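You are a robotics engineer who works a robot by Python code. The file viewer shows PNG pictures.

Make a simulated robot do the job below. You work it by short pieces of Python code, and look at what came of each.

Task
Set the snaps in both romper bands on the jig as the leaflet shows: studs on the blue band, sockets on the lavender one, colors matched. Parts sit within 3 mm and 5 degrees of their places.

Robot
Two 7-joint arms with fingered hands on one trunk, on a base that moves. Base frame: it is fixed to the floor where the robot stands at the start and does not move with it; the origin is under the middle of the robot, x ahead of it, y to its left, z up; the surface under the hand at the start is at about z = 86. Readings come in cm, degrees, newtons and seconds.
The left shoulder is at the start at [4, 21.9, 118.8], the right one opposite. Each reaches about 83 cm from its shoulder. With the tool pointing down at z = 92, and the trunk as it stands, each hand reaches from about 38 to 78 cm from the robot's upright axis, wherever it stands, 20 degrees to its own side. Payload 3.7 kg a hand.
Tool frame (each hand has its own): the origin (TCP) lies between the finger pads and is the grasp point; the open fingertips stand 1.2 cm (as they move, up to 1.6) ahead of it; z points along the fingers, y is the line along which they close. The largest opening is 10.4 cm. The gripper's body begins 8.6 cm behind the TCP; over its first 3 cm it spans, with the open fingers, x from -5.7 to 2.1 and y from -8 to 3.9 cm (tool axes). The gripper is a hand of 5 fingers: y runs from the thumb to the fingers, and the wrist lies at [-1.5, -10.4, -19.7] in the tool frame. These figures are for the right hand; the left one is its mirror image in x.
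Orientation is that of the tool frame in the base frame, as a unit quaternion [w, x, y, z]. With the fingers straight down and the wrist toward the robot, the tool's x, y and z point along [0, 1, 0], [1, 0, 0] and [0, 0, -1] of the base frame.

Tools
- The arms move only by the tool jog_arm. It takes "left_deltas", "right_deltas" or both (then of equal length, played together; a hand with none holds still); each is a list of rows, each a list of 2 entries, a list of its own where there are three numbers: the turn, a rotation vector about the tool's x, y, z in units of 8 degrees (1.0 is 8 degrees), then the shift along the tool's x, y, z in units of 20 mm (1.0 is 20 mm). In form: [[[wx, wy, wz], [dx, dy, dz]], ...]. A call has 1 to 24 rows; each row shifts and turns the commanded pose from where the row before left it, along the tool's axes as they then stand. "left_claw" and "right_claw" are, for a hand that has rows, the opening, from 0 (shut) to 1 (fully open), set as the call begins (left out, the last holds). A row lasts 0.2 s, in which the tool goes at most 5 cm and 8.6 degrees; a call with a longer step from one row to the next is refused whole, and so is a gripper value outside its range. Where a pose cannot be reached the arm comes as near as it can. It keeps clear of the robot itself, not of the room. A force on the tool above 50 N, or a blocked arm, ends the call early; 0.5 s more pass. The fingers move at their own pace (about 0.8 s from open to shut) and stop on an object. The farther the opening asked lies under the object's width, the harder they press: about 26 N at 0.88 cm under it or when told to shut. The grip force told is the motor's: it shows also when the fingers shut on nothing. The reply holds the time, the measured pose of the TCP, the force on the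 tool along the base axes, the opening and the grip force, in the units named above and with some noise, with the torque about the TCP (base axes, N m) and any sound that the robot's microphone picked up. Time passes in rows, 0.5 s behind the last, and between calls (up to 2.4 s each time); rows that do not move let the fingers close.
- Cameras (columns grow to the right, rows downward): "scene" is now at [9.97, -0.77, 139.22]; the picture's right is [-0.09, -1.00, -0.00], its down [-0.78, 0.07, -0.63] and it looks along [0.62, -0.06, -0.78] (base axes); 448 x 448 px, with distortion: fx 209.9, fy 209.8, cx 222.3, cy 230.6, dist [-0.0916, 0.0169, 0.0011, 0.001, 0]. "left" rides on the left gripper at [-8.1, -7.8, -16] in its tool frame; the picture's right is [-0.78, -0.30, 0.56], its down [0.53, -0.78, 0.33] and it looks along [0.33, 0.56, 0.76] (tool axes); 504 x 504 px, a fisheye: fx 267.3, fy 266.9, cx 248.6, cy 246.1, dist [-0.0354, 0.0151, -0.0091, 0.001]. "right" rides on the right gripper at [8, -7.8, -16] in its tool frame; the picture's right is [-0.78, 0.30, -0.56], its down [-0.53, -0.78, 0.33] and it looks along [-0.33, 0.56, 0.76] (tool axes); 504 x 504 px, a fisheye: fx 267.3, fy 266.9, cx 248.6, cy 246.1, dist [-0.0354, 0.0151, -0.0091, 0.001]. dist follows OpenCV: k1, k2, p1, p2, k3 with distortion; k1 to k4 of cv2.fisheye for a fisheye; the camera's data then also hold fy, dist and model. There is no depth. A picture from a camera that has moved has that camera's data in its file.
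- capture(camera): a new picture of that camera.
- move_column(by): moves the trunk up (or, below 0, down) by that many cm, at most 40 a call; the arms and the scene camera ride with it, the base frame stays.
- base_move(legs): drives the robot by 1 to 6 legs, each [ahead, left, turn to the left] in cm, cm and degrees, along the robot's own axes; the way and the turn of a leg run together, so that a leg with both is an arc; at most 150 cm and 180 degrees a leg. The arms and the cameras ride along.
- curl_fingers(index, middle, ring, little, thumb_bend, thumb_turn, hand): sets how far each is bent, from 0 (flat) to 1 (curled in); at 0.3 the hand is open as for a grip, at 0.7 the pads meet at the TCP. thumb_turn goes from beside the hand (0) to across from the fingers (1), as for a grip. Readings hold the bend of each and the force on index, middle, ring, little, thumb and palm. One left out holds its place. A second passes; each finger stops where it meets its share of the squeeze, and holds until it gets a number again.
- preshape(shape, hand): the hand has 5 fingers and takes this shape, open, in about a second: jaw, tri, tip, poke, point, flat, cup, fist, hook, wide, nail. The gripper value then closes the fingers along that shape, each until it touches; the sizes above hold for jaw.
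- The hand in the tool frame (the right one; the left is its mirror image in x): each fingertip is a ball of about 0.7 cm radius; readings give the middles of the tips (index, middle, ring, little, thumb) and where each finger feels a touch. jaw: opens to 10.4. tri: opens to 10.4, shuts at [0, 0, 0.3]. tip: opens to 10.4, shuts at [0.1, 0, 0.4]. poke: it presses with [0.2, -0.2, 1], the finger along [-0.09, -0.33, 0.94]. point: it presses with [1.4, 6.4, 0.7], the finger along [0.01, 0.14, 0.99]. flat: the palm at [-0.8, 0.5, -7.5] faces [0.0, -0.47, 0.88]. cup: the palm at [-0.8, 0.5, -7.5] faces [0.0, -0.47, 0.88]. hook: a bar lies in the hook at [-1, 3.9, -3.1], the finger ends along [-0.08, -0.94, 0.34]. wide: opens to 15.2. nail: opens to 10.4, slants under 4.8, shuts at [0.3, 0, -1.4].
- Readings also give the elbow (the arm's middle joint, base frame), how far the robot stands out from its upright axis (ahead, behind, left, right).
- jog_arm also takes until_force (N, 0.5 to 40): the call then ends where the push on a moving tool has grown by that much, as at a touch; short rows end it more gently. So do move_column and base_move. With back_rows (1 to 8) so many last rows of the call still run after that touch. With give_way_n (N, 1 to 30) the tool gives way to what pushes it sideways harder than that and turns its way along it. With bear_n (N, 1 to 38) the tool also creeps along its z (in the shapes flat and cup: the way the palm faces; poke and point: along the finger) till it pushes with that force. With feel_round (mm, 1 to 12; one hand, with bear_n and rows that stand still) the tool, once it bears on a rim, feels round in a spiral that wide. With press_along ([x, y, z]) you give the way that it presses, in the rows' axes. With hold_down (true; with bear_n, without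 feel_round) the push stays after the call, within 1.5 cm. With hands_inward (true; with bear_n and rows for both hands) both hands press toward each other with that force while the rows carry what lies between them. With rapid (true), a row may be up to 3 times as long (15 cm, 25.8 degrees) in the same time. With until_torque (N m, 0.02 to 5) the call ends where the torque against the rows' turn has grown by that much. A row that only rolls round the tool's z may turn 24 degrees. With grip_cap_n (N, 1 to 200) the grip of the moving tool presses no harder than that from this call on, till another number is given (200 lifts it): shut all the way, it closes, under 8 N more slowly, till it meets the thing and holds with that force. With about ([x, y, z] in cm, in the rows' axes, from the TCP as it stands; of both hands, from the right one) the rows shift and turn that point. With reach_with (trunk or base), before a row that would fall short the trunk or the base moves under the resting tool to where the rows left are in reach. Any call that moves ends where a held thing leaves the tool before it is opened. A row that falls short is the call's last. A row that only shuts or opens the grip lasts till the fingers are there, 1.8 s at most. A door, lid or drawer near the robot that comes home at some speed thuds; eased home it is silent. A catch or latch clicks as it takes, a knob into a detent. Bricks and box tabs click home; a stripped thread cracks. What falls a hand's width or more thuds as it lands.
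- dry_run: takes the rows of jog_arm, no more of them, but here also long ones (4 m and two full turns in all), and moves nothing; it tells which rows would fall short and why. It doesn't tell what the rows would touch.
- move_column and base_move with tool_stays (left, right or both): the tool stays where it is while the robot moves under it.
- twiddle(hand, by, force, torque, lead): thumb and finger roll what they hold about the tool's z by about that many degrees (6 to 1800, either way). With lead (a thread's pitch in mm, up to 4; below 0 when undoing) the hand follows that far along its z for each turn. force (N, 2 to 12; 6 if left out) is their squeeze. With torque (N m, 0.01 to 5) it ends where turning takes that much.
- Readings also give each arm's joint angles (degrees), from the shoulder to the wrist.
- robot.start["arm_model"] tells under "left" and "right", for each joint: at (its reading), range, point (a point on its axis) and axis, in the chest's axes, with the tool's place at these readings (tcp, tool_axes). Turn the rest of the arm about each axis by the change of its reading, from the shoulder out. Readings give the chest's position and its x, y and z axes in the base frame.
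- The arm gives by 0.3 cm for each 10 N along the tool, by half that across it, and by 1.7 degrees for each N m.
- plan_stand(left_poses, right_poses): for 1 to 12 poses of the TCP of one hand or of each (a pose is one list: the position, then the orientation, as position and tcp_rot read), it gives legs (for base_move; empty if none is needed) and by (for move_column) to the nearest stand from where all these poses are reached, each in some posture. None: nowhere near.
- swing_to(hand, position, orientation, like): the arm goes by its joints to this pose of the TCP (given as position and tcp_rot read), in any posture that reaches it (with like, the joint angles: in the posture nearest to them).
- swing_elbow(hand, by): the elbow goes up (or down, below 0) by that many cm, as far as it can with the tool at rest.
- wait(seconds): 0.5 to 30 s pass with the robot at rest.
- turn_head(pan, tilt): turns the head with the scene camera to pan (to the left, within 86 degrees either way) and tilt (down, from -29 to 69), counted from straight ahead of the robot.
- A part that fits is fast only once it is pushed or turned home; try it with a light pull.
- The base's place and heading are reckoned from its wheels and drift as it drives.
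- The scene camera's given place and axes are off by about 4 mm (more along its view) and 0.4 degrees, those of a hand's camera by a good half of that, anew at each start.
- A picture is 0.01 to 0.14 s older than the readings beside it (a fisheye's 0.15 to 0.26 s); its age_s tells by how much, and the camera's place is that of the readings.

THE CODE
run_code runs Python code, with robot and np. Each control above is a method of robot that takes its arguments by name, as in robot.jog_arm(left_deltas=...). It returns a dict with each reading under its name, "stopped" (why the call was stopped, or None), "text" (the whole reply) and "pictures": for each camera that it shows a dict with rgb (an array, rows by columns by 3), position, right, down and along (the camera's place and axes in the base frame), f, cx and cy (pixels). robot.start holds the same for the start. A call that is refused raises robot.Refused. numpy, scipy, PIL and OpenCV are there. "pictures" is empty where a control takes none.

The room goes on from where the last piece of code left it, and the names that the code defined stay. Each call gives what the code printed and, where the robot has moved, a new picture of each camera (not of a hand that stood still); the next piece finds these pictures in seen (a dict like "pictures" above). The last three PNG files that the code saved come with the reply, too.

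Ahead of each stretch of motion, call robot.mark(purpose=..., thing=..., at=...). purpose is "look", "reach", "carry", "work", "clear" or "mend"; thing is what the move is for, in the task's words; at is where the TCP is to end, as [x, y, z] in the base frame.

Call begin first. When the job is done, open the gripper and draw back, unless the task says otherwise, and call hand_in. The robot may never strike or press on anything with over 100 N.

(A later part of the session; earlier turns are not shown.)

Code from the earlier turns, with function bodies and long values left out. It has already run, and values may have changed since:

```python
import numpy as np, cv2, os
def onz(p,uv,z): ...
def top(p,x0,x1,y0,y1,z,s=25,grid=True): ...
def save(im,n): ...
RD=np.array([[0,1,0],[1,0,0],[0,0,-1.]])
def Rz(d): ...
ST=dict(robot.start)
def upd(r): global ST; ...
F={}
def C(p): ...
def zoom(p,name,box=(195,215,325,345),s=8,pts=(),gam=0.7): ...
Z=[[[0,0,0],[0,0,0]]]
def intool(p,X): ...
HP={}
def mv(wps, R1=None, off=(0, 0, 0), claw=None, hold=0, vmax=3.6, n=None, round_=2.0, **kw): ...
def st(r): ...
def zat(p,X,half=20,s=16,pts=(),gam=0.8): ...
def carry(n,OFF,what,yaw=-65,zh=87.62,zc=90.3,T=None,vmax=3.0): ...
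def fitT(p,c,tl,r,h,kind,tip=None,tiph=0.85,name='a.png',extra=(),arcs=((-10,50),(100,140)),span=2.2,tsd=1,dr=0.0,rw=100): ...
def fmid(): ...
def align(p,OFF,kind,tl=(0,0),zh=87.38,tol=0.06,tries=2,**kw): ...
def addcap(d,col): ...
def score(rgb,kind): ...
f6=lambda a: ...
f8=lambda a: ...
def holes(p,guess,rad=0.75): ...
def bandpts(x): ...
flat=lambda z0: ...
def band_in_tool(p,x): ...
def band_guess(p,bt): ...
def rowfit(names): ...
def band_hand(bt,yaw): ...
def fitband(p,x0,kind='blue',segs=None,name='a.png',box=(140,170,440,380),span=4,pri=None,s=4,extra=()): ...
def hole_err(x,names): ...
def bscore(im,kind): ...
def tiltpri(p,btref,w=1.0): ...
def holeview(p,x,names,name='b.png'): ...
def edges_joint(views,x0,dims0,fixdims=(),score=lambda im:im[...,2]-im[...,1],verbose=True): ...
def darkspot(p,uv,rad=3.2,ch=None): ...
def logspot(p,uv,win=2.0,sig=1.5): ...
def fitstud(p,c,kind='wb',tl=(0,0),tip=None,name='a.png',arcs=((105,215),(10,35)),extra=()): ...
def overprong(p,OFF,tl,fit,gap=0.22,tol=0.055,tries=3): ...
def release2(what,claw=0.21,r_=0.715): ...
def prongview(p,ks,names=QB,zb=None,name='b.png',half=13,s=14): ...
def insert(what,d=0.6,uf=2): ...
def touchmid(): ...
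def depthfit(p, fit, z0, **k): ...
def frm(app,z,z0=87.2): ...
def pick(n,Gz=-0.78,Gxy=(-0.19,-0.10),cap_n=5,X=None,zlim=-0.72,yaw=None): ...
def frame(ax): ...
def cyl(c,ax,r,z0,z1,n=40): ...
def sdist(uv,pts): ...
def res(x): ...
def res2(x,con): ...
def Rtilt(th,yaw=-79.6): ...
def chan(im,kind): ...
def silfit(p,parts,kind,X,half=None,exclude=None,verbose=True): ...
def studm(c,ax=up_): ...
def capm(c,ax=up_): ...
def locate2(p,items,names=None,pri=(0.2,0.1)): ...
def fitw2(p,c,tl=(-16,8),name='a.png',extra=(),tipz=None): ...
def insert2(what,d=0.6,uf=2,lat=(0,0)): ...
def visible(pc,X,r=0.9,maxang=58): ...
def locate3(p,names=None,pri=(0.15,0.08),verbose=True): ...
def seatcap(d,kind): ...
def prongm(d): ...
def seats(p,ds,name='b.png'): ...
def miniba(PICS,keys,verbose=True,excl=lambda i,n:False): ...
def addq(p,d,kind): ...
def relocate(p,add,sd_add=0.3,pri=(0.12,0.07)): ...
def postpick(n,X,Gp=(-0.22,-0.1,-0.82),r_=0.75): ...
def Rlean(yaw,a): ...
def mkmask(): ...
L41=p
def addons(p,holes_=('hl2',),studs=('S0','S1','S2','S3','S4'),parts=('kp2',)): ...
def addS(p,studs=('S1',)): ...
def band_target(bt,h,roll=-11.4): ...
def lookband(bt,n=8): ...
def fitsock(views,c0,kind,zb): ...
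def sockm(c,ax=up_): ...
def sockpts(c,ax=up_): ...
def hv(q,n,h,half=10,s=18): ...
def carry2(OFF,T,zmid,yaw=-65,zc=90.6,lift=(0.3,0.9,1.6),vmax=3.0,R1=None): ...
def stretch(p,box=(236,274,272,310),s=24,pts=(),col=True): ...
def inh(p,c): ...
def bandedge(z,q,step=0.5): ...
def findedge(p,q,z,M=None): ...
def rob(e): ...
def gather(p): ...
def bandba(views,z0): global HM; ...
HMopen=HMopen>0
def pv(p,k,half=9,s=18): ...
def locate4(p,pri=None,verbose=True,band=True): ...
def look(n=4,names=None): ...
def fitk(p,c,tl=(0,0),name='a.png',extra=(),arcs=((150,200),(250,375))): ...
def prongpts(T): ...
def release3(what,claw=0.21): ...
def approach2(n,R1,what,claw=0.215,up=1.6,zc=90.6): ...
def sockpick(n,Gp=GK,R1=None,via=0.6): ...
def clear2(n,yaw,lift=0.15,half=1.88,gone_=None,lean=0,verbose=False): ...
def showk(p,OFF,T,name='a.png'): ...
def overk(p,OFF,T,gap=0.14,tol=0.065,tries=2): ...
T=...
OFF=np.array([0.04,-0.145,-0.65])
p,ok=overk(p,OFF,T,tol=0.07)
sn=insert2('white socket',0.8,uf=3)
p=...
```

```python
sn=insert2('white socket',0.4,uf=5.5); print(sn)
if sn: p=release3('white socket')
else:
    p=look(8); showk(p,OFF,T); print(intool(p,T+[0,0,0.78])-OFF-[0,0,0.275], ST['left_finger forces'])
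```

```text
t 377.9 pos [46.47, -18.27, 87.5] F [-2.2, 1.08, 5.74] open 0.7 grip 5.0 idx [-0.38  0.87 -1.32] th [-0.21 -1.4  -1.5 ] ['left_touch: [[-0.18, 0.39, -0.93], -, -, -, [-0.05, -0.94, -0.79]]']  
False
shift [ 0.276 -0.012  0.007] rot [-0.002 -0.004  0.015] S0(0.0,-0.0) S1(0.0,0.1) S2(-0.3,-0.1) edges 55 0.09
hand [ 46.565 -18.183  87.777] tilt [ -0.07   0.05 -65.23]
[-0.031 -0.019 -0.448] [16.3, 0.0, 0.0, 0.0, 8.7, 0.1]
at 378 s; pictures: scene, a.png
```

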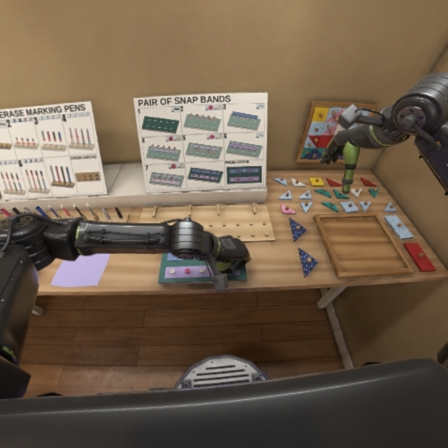

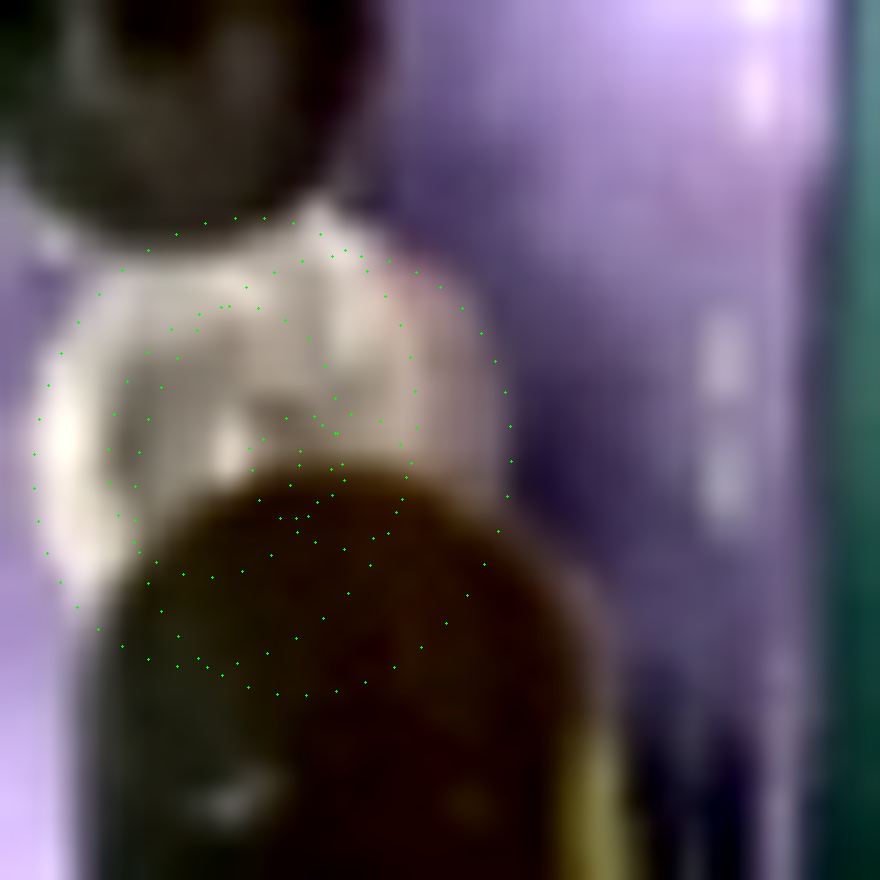

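```python
print([l for l in ST['text'].split('\n') if 'heard' in l or 'moment' in l])
robot.mark(purpose='mend',thing='white socket',at=[float(v) for v in HP['p']+[0,0,0.2]])
r=upd(robot.jog_arm(left_deltas=[[[0,0,0],[0,0,-0.1]]]+Z*2,left_claw=0.19)); st(r)
p=look(10); L61=p; K4=np.r_[T[:2],88.36]
save(stretch(p,(230,272,274,316),20,pts=sockpts(K4)),'a.png')
```

```text
['left_moment: [0.05, 0.02, 0.0]', 'right_moment: [0.02, 0.02, -0.02]']
t 379.2 pos [46.51, -18.26, 87.34] F [-0.4, -0.05, 0.96] open 2.11 grip 0.1 idx [-0.38  1.84 -1.33] th [-0.25 -1.74 -1.49] []  
shift [ 0.196  0.084 -0.008] rot [-0.013  0.059  0.078] S0(-0.2,-0.2) S1(-0.2,0.0) S2(-0.4,0.1) edges 55 0.22
hand [ 46.793 -18.121  87.582] tilt [  0.04   0.24 -65.33]
at 379 s; pictures: scene, left, a.png
```

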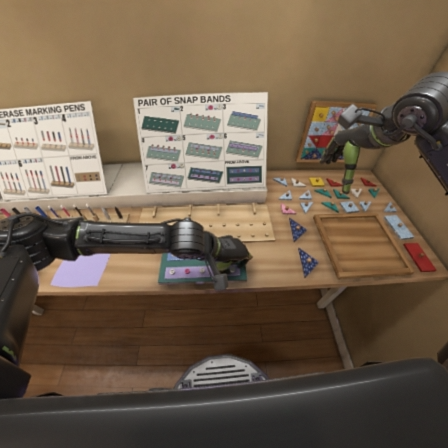

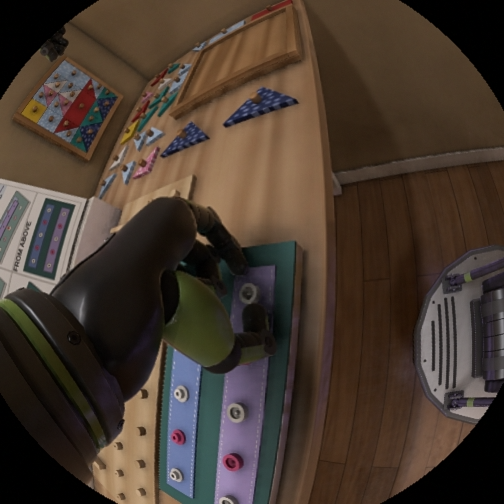

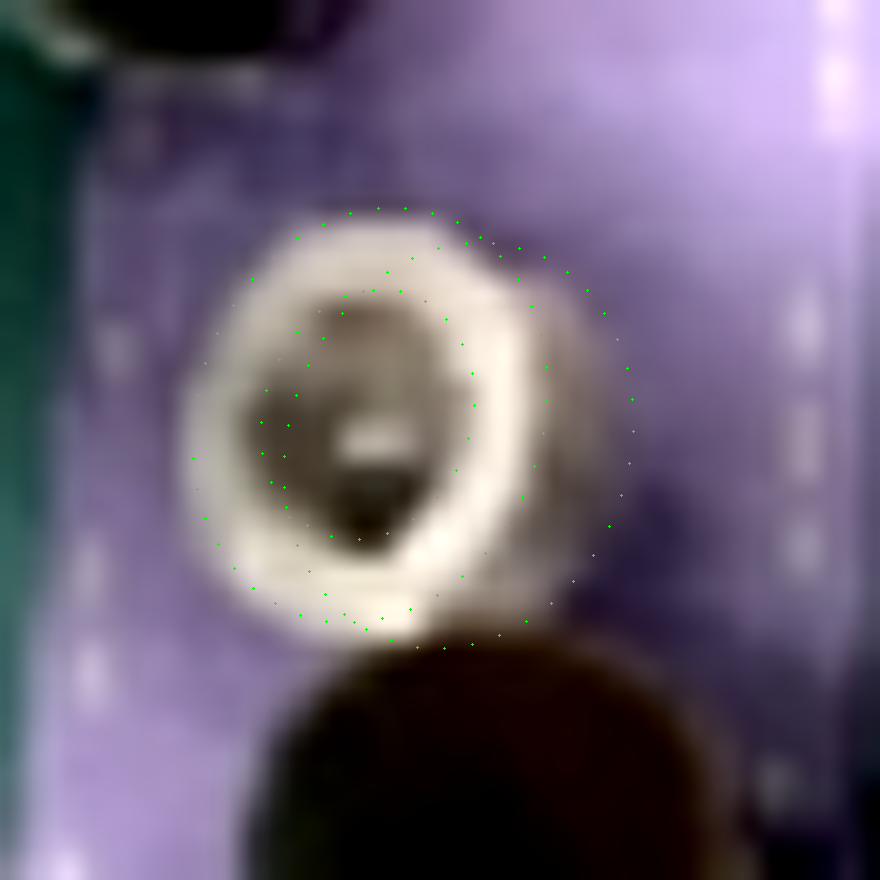

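```python
PP=np.array([-0.27,-0.14,-0.7]); S4=np.r_[T[:2]+[0.01,0.03],88.78]
robot.mark(purpose='work',thing='white socket',at=[float(v) for v in S4-HP['R']@PP])
s=HP['p']+HP['R']@PP
mv([s+[0,0,0.8],S4+[0,0,0.35]],None,PP,n=3,round_=0.3,hold=1)
r=upd(robot.jog_arm(left_deltas=Z*3,left_claw=0.0,grip_cap_n=5)); st(r)
p=look(6); e=intool(p,S4)-PP; print('top rel. to nails',e,fmid())
if np.hypot(*e[:2])<0.25:
    lat=HP['R']@[e[0],e[1],0]
    sn=insert2('white socket',e[2]+0.55,uf=8,lat=lat[:2]); print(sn,ST['left_finger forces'])
    p=look(6); print('top rel. to nails',intool(p,S4)-PP)
```

```text
t 380.1 pos [46.37, -18.38, 88.2] F [-0.8, 0.0, 1.1] open 2.06 grip 0.1 idx [-0.38  1.84 -1.33] th [-0.32 -1.72 -1.52] []  
t 382.0 pos [46.38, -18.34, 88.22] F [-0.03, -0.02, 0.02] open 0.0 grip 5.3 idx [-0.35  0.37 -1.41] th [-0.22 -0.72 -1.5 ] []  
shift [0.199 0.093 0.051] rot [-0.017  0.059  0.11 ] S0(-0.2,-0.3) S1(-0.2,-0.0) S2(-0.3,0.1) edges 60 0.21
hand [ 46.655 -18.053  88.423] tilt [ -0.     0.12 -65.34]
top rel. to nails [0.165 0.033 0.343] [-0.285 -0.175 -1.455]
t 383.9 pos [46.72, -18.27, 87.68] F [-0.46, 0.15, 6.62] open 0.0 grip 5.0 idx [-0.38  0.16 -1.39] th [-0.26 -0.72 -1.57] ['heard: snap'] STOP stopped in row 6 (left hand): the force on the tool changed by as much as was asked; the commanded pose now lies on the row's line, as far along as the tool got
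True [0.0, 0.0, 0.0, 0.1, 0.0, 0.1]
shift [ 0.222  0.088 -0.013] rot [-0.013  0.057  0.07 ] S0(-0.2,-0.2) S1(-0.2,-0.0) S2(-0.3,0.1) edges 58 0.21
hand [ 46.856 -18.096  87.992] tilt [ -0.23   0.05 -65.45]
top rel. to nails [-0.002 -0.088 -0.087]
at 384 s; pictures: scene, left
```

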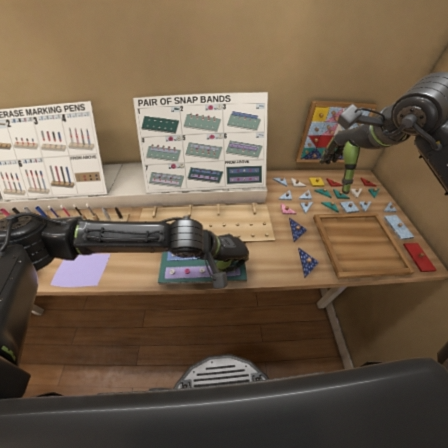

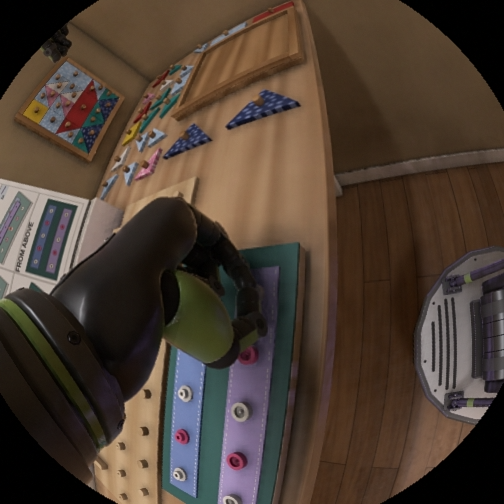

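```python
end=np.array([59.5,-5.0,97.0])
robot.mark(purpose='clear',thing='romper bands on the jig',at=[float(v) for v in end])
p0=HP['p'].copy()
r=mv([p0+[0,0,3.0]],None,n=3)
r=mv([HP['p']+[1,1,4.0],end],Rz(-90)@RD,claw=1.0,hold=3,round_=3.0,grip_cap_n=200)
HM=HMopen.copy(); p=look(12); L62=p
save(top(C(p),42,57,-23,4,88.3,s=44),'a.png')
```

```text
t 385.0 pos [46.72, -18.3, 90.65] F [-0.4, -0.1, -0.6] open 0.0 grip 4.5 idx [-0.38  0.16 -1.39] th [-0.27 -0.72 -1.46] []  
t 387.5 pos [59.23, -4.92, 96.65] F [0.05, -0.09, 0.01] open 10.33 grip 0.0 idx [-0.02  5.79  0.22] th [ 0.02 -6.03  0.28] []  
shift [ 0.156  0.001 -0.116] rot [ 0.127 -0.035  0.126] S0(-0.4,0.4) S1(-0.4,0.5) S2(-0.2,0.3) S3(0.0,0.4) edges 110 0.17
hand [59.333 -5.005 96.872] tilt [  0.07  -0.25 -90.33]
at 388 s; pictures: scene, left, a.png
```

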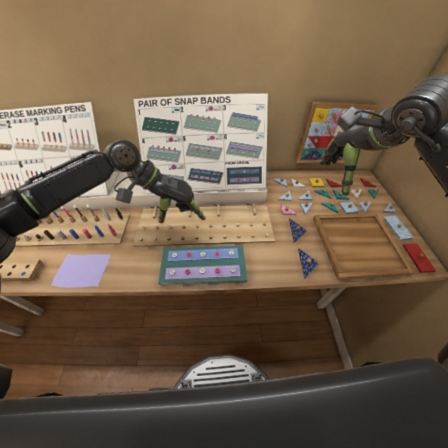

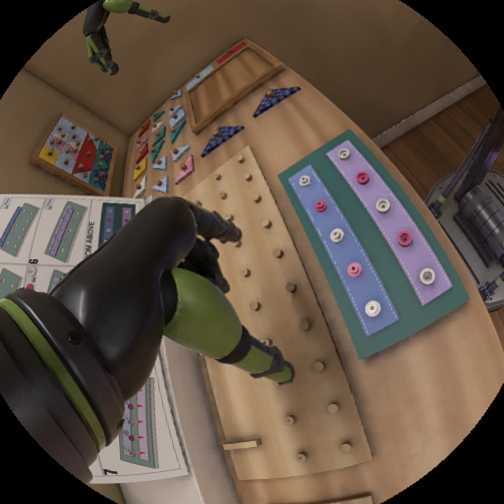

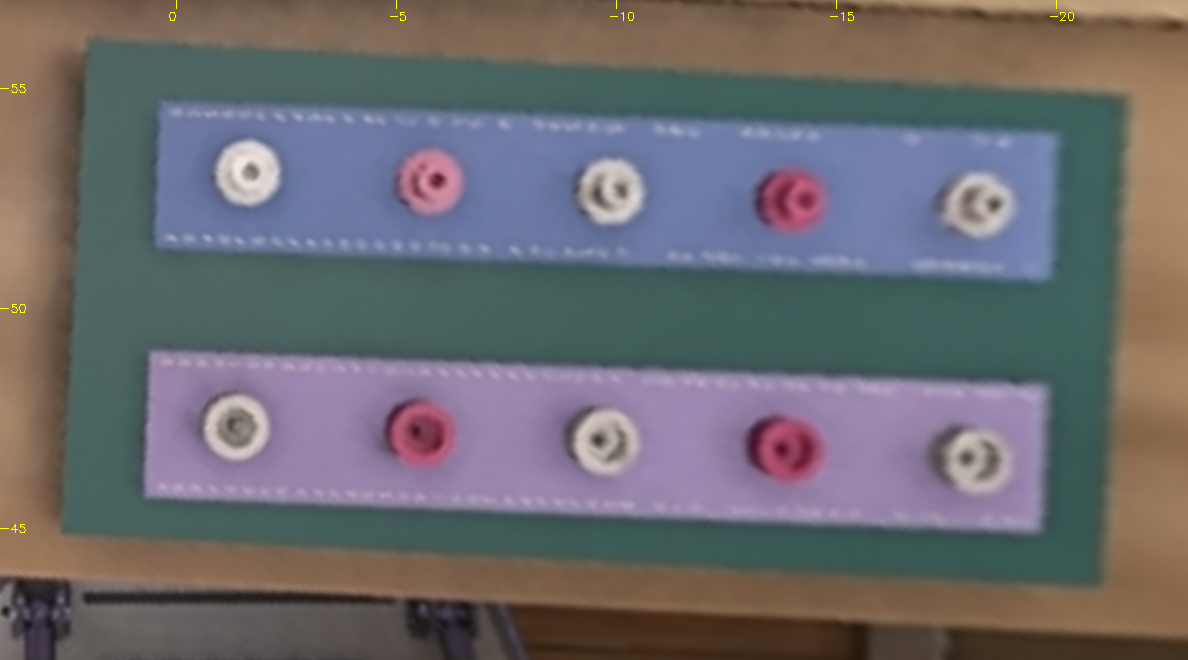

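```python
ims=[]; pc=C(p)
for row,md,z in (('B',studm,88.21),('F',sockm,88.34)):
    o=[]
    for k in range(5):
        X=np.r_[F[row+str(k)][0][:2],z]
        if k%2: u,x=silfit(p,md(X),'pink',X)
        else:
            q=dict(p); g=p['f32']; q['f32']=np.stack([g[...,2],g[...,1],g[...,1]],-1); u,x=silfit(q,md(X),'w',X)
        print(row,k,'offset from die (mm)',np.round((onz(pc,u,z).ravel()-X)[:2]*10,1))
        o.append(zat(p,X,half=13,s=10,pts=(studm(X) if row=='B' else sockpts(X))))
    ims.append(np.hstack(o))
save(np.vstack(ims),'a.png')
for nm,row in (('blue','B'),('lav','F')):
    c=F[row+'2'][0]; z=edges_joint([(p,{'far':(-10,10),'near':(-10,10),'end':(-1.3,1.3),'end2':(-1.3,1.3)})],np.r_[c[:2],88.05,0,0,-2.6],[3.39,20.72,0.2],fixdims=(0,1,2),verbose=False); print(nm,'centre offset mm',np.round((z[:2]-c[:2])*10,1),'z',round(z[2],2),'tilt/yaw',np.round(z[3:6],2))
zoom(L41,'b.png',box=(120,50,300,210),s=5)
```

```text
B 0 offset from die (mm) [-0.2 -0.1]
B 1 offset from die (mm) [0.  0.1]
B 2 offset from die (mm) [-0.3  0.5]
B 3 offset from die (mm) [-0.2  1. ]
B 4 offset from die (mm) [0.8 0.5]
F 0 offset from die (mm) [-0.2 -0.1]
F 1 offset from die (mm) [ 0.3 -0.3]
F 2 offset from die (mm) [ 0.8 -0.2]
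F 3 offset from die (mm) [1.  0.4]
F 4 offset from die (mm) [ 0.6 -0.6]
blue centre offset mm [-0.1  0.5] z 88.2 tilt/yaw [ 1.05 -1.06 -1.99]
lav centre offset mm [ 0.3 -0.1] z 88.16 tilt/yaw [ 0.85  1.19 -2.35]
at 388 s; pictures: a.png, b.png
```

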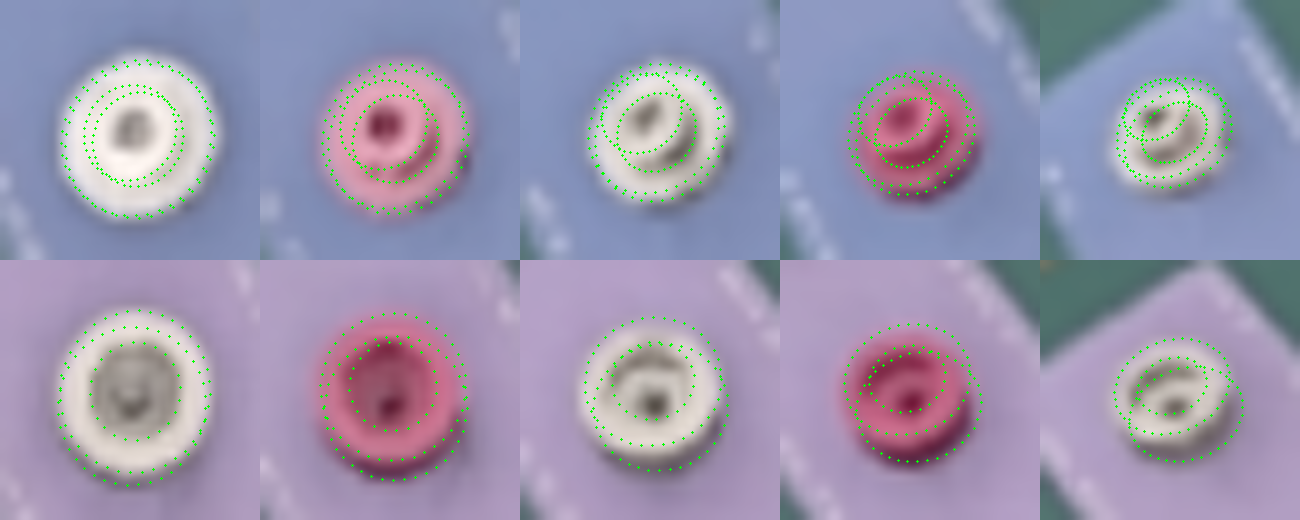

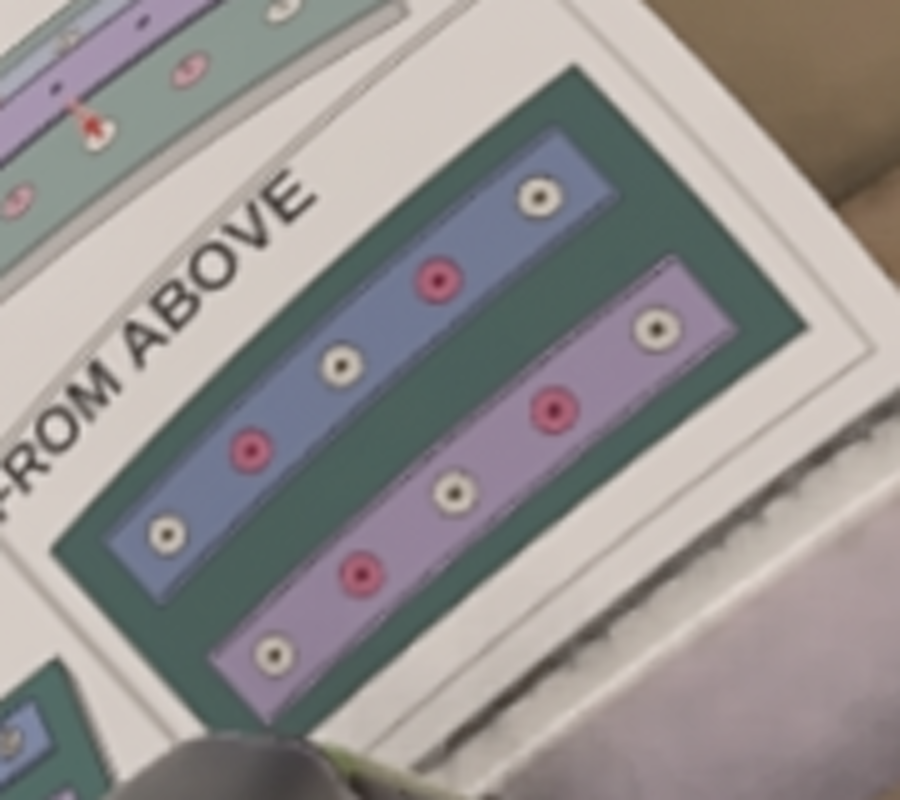

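Request:
hand_in()

```text
Handed in.
```

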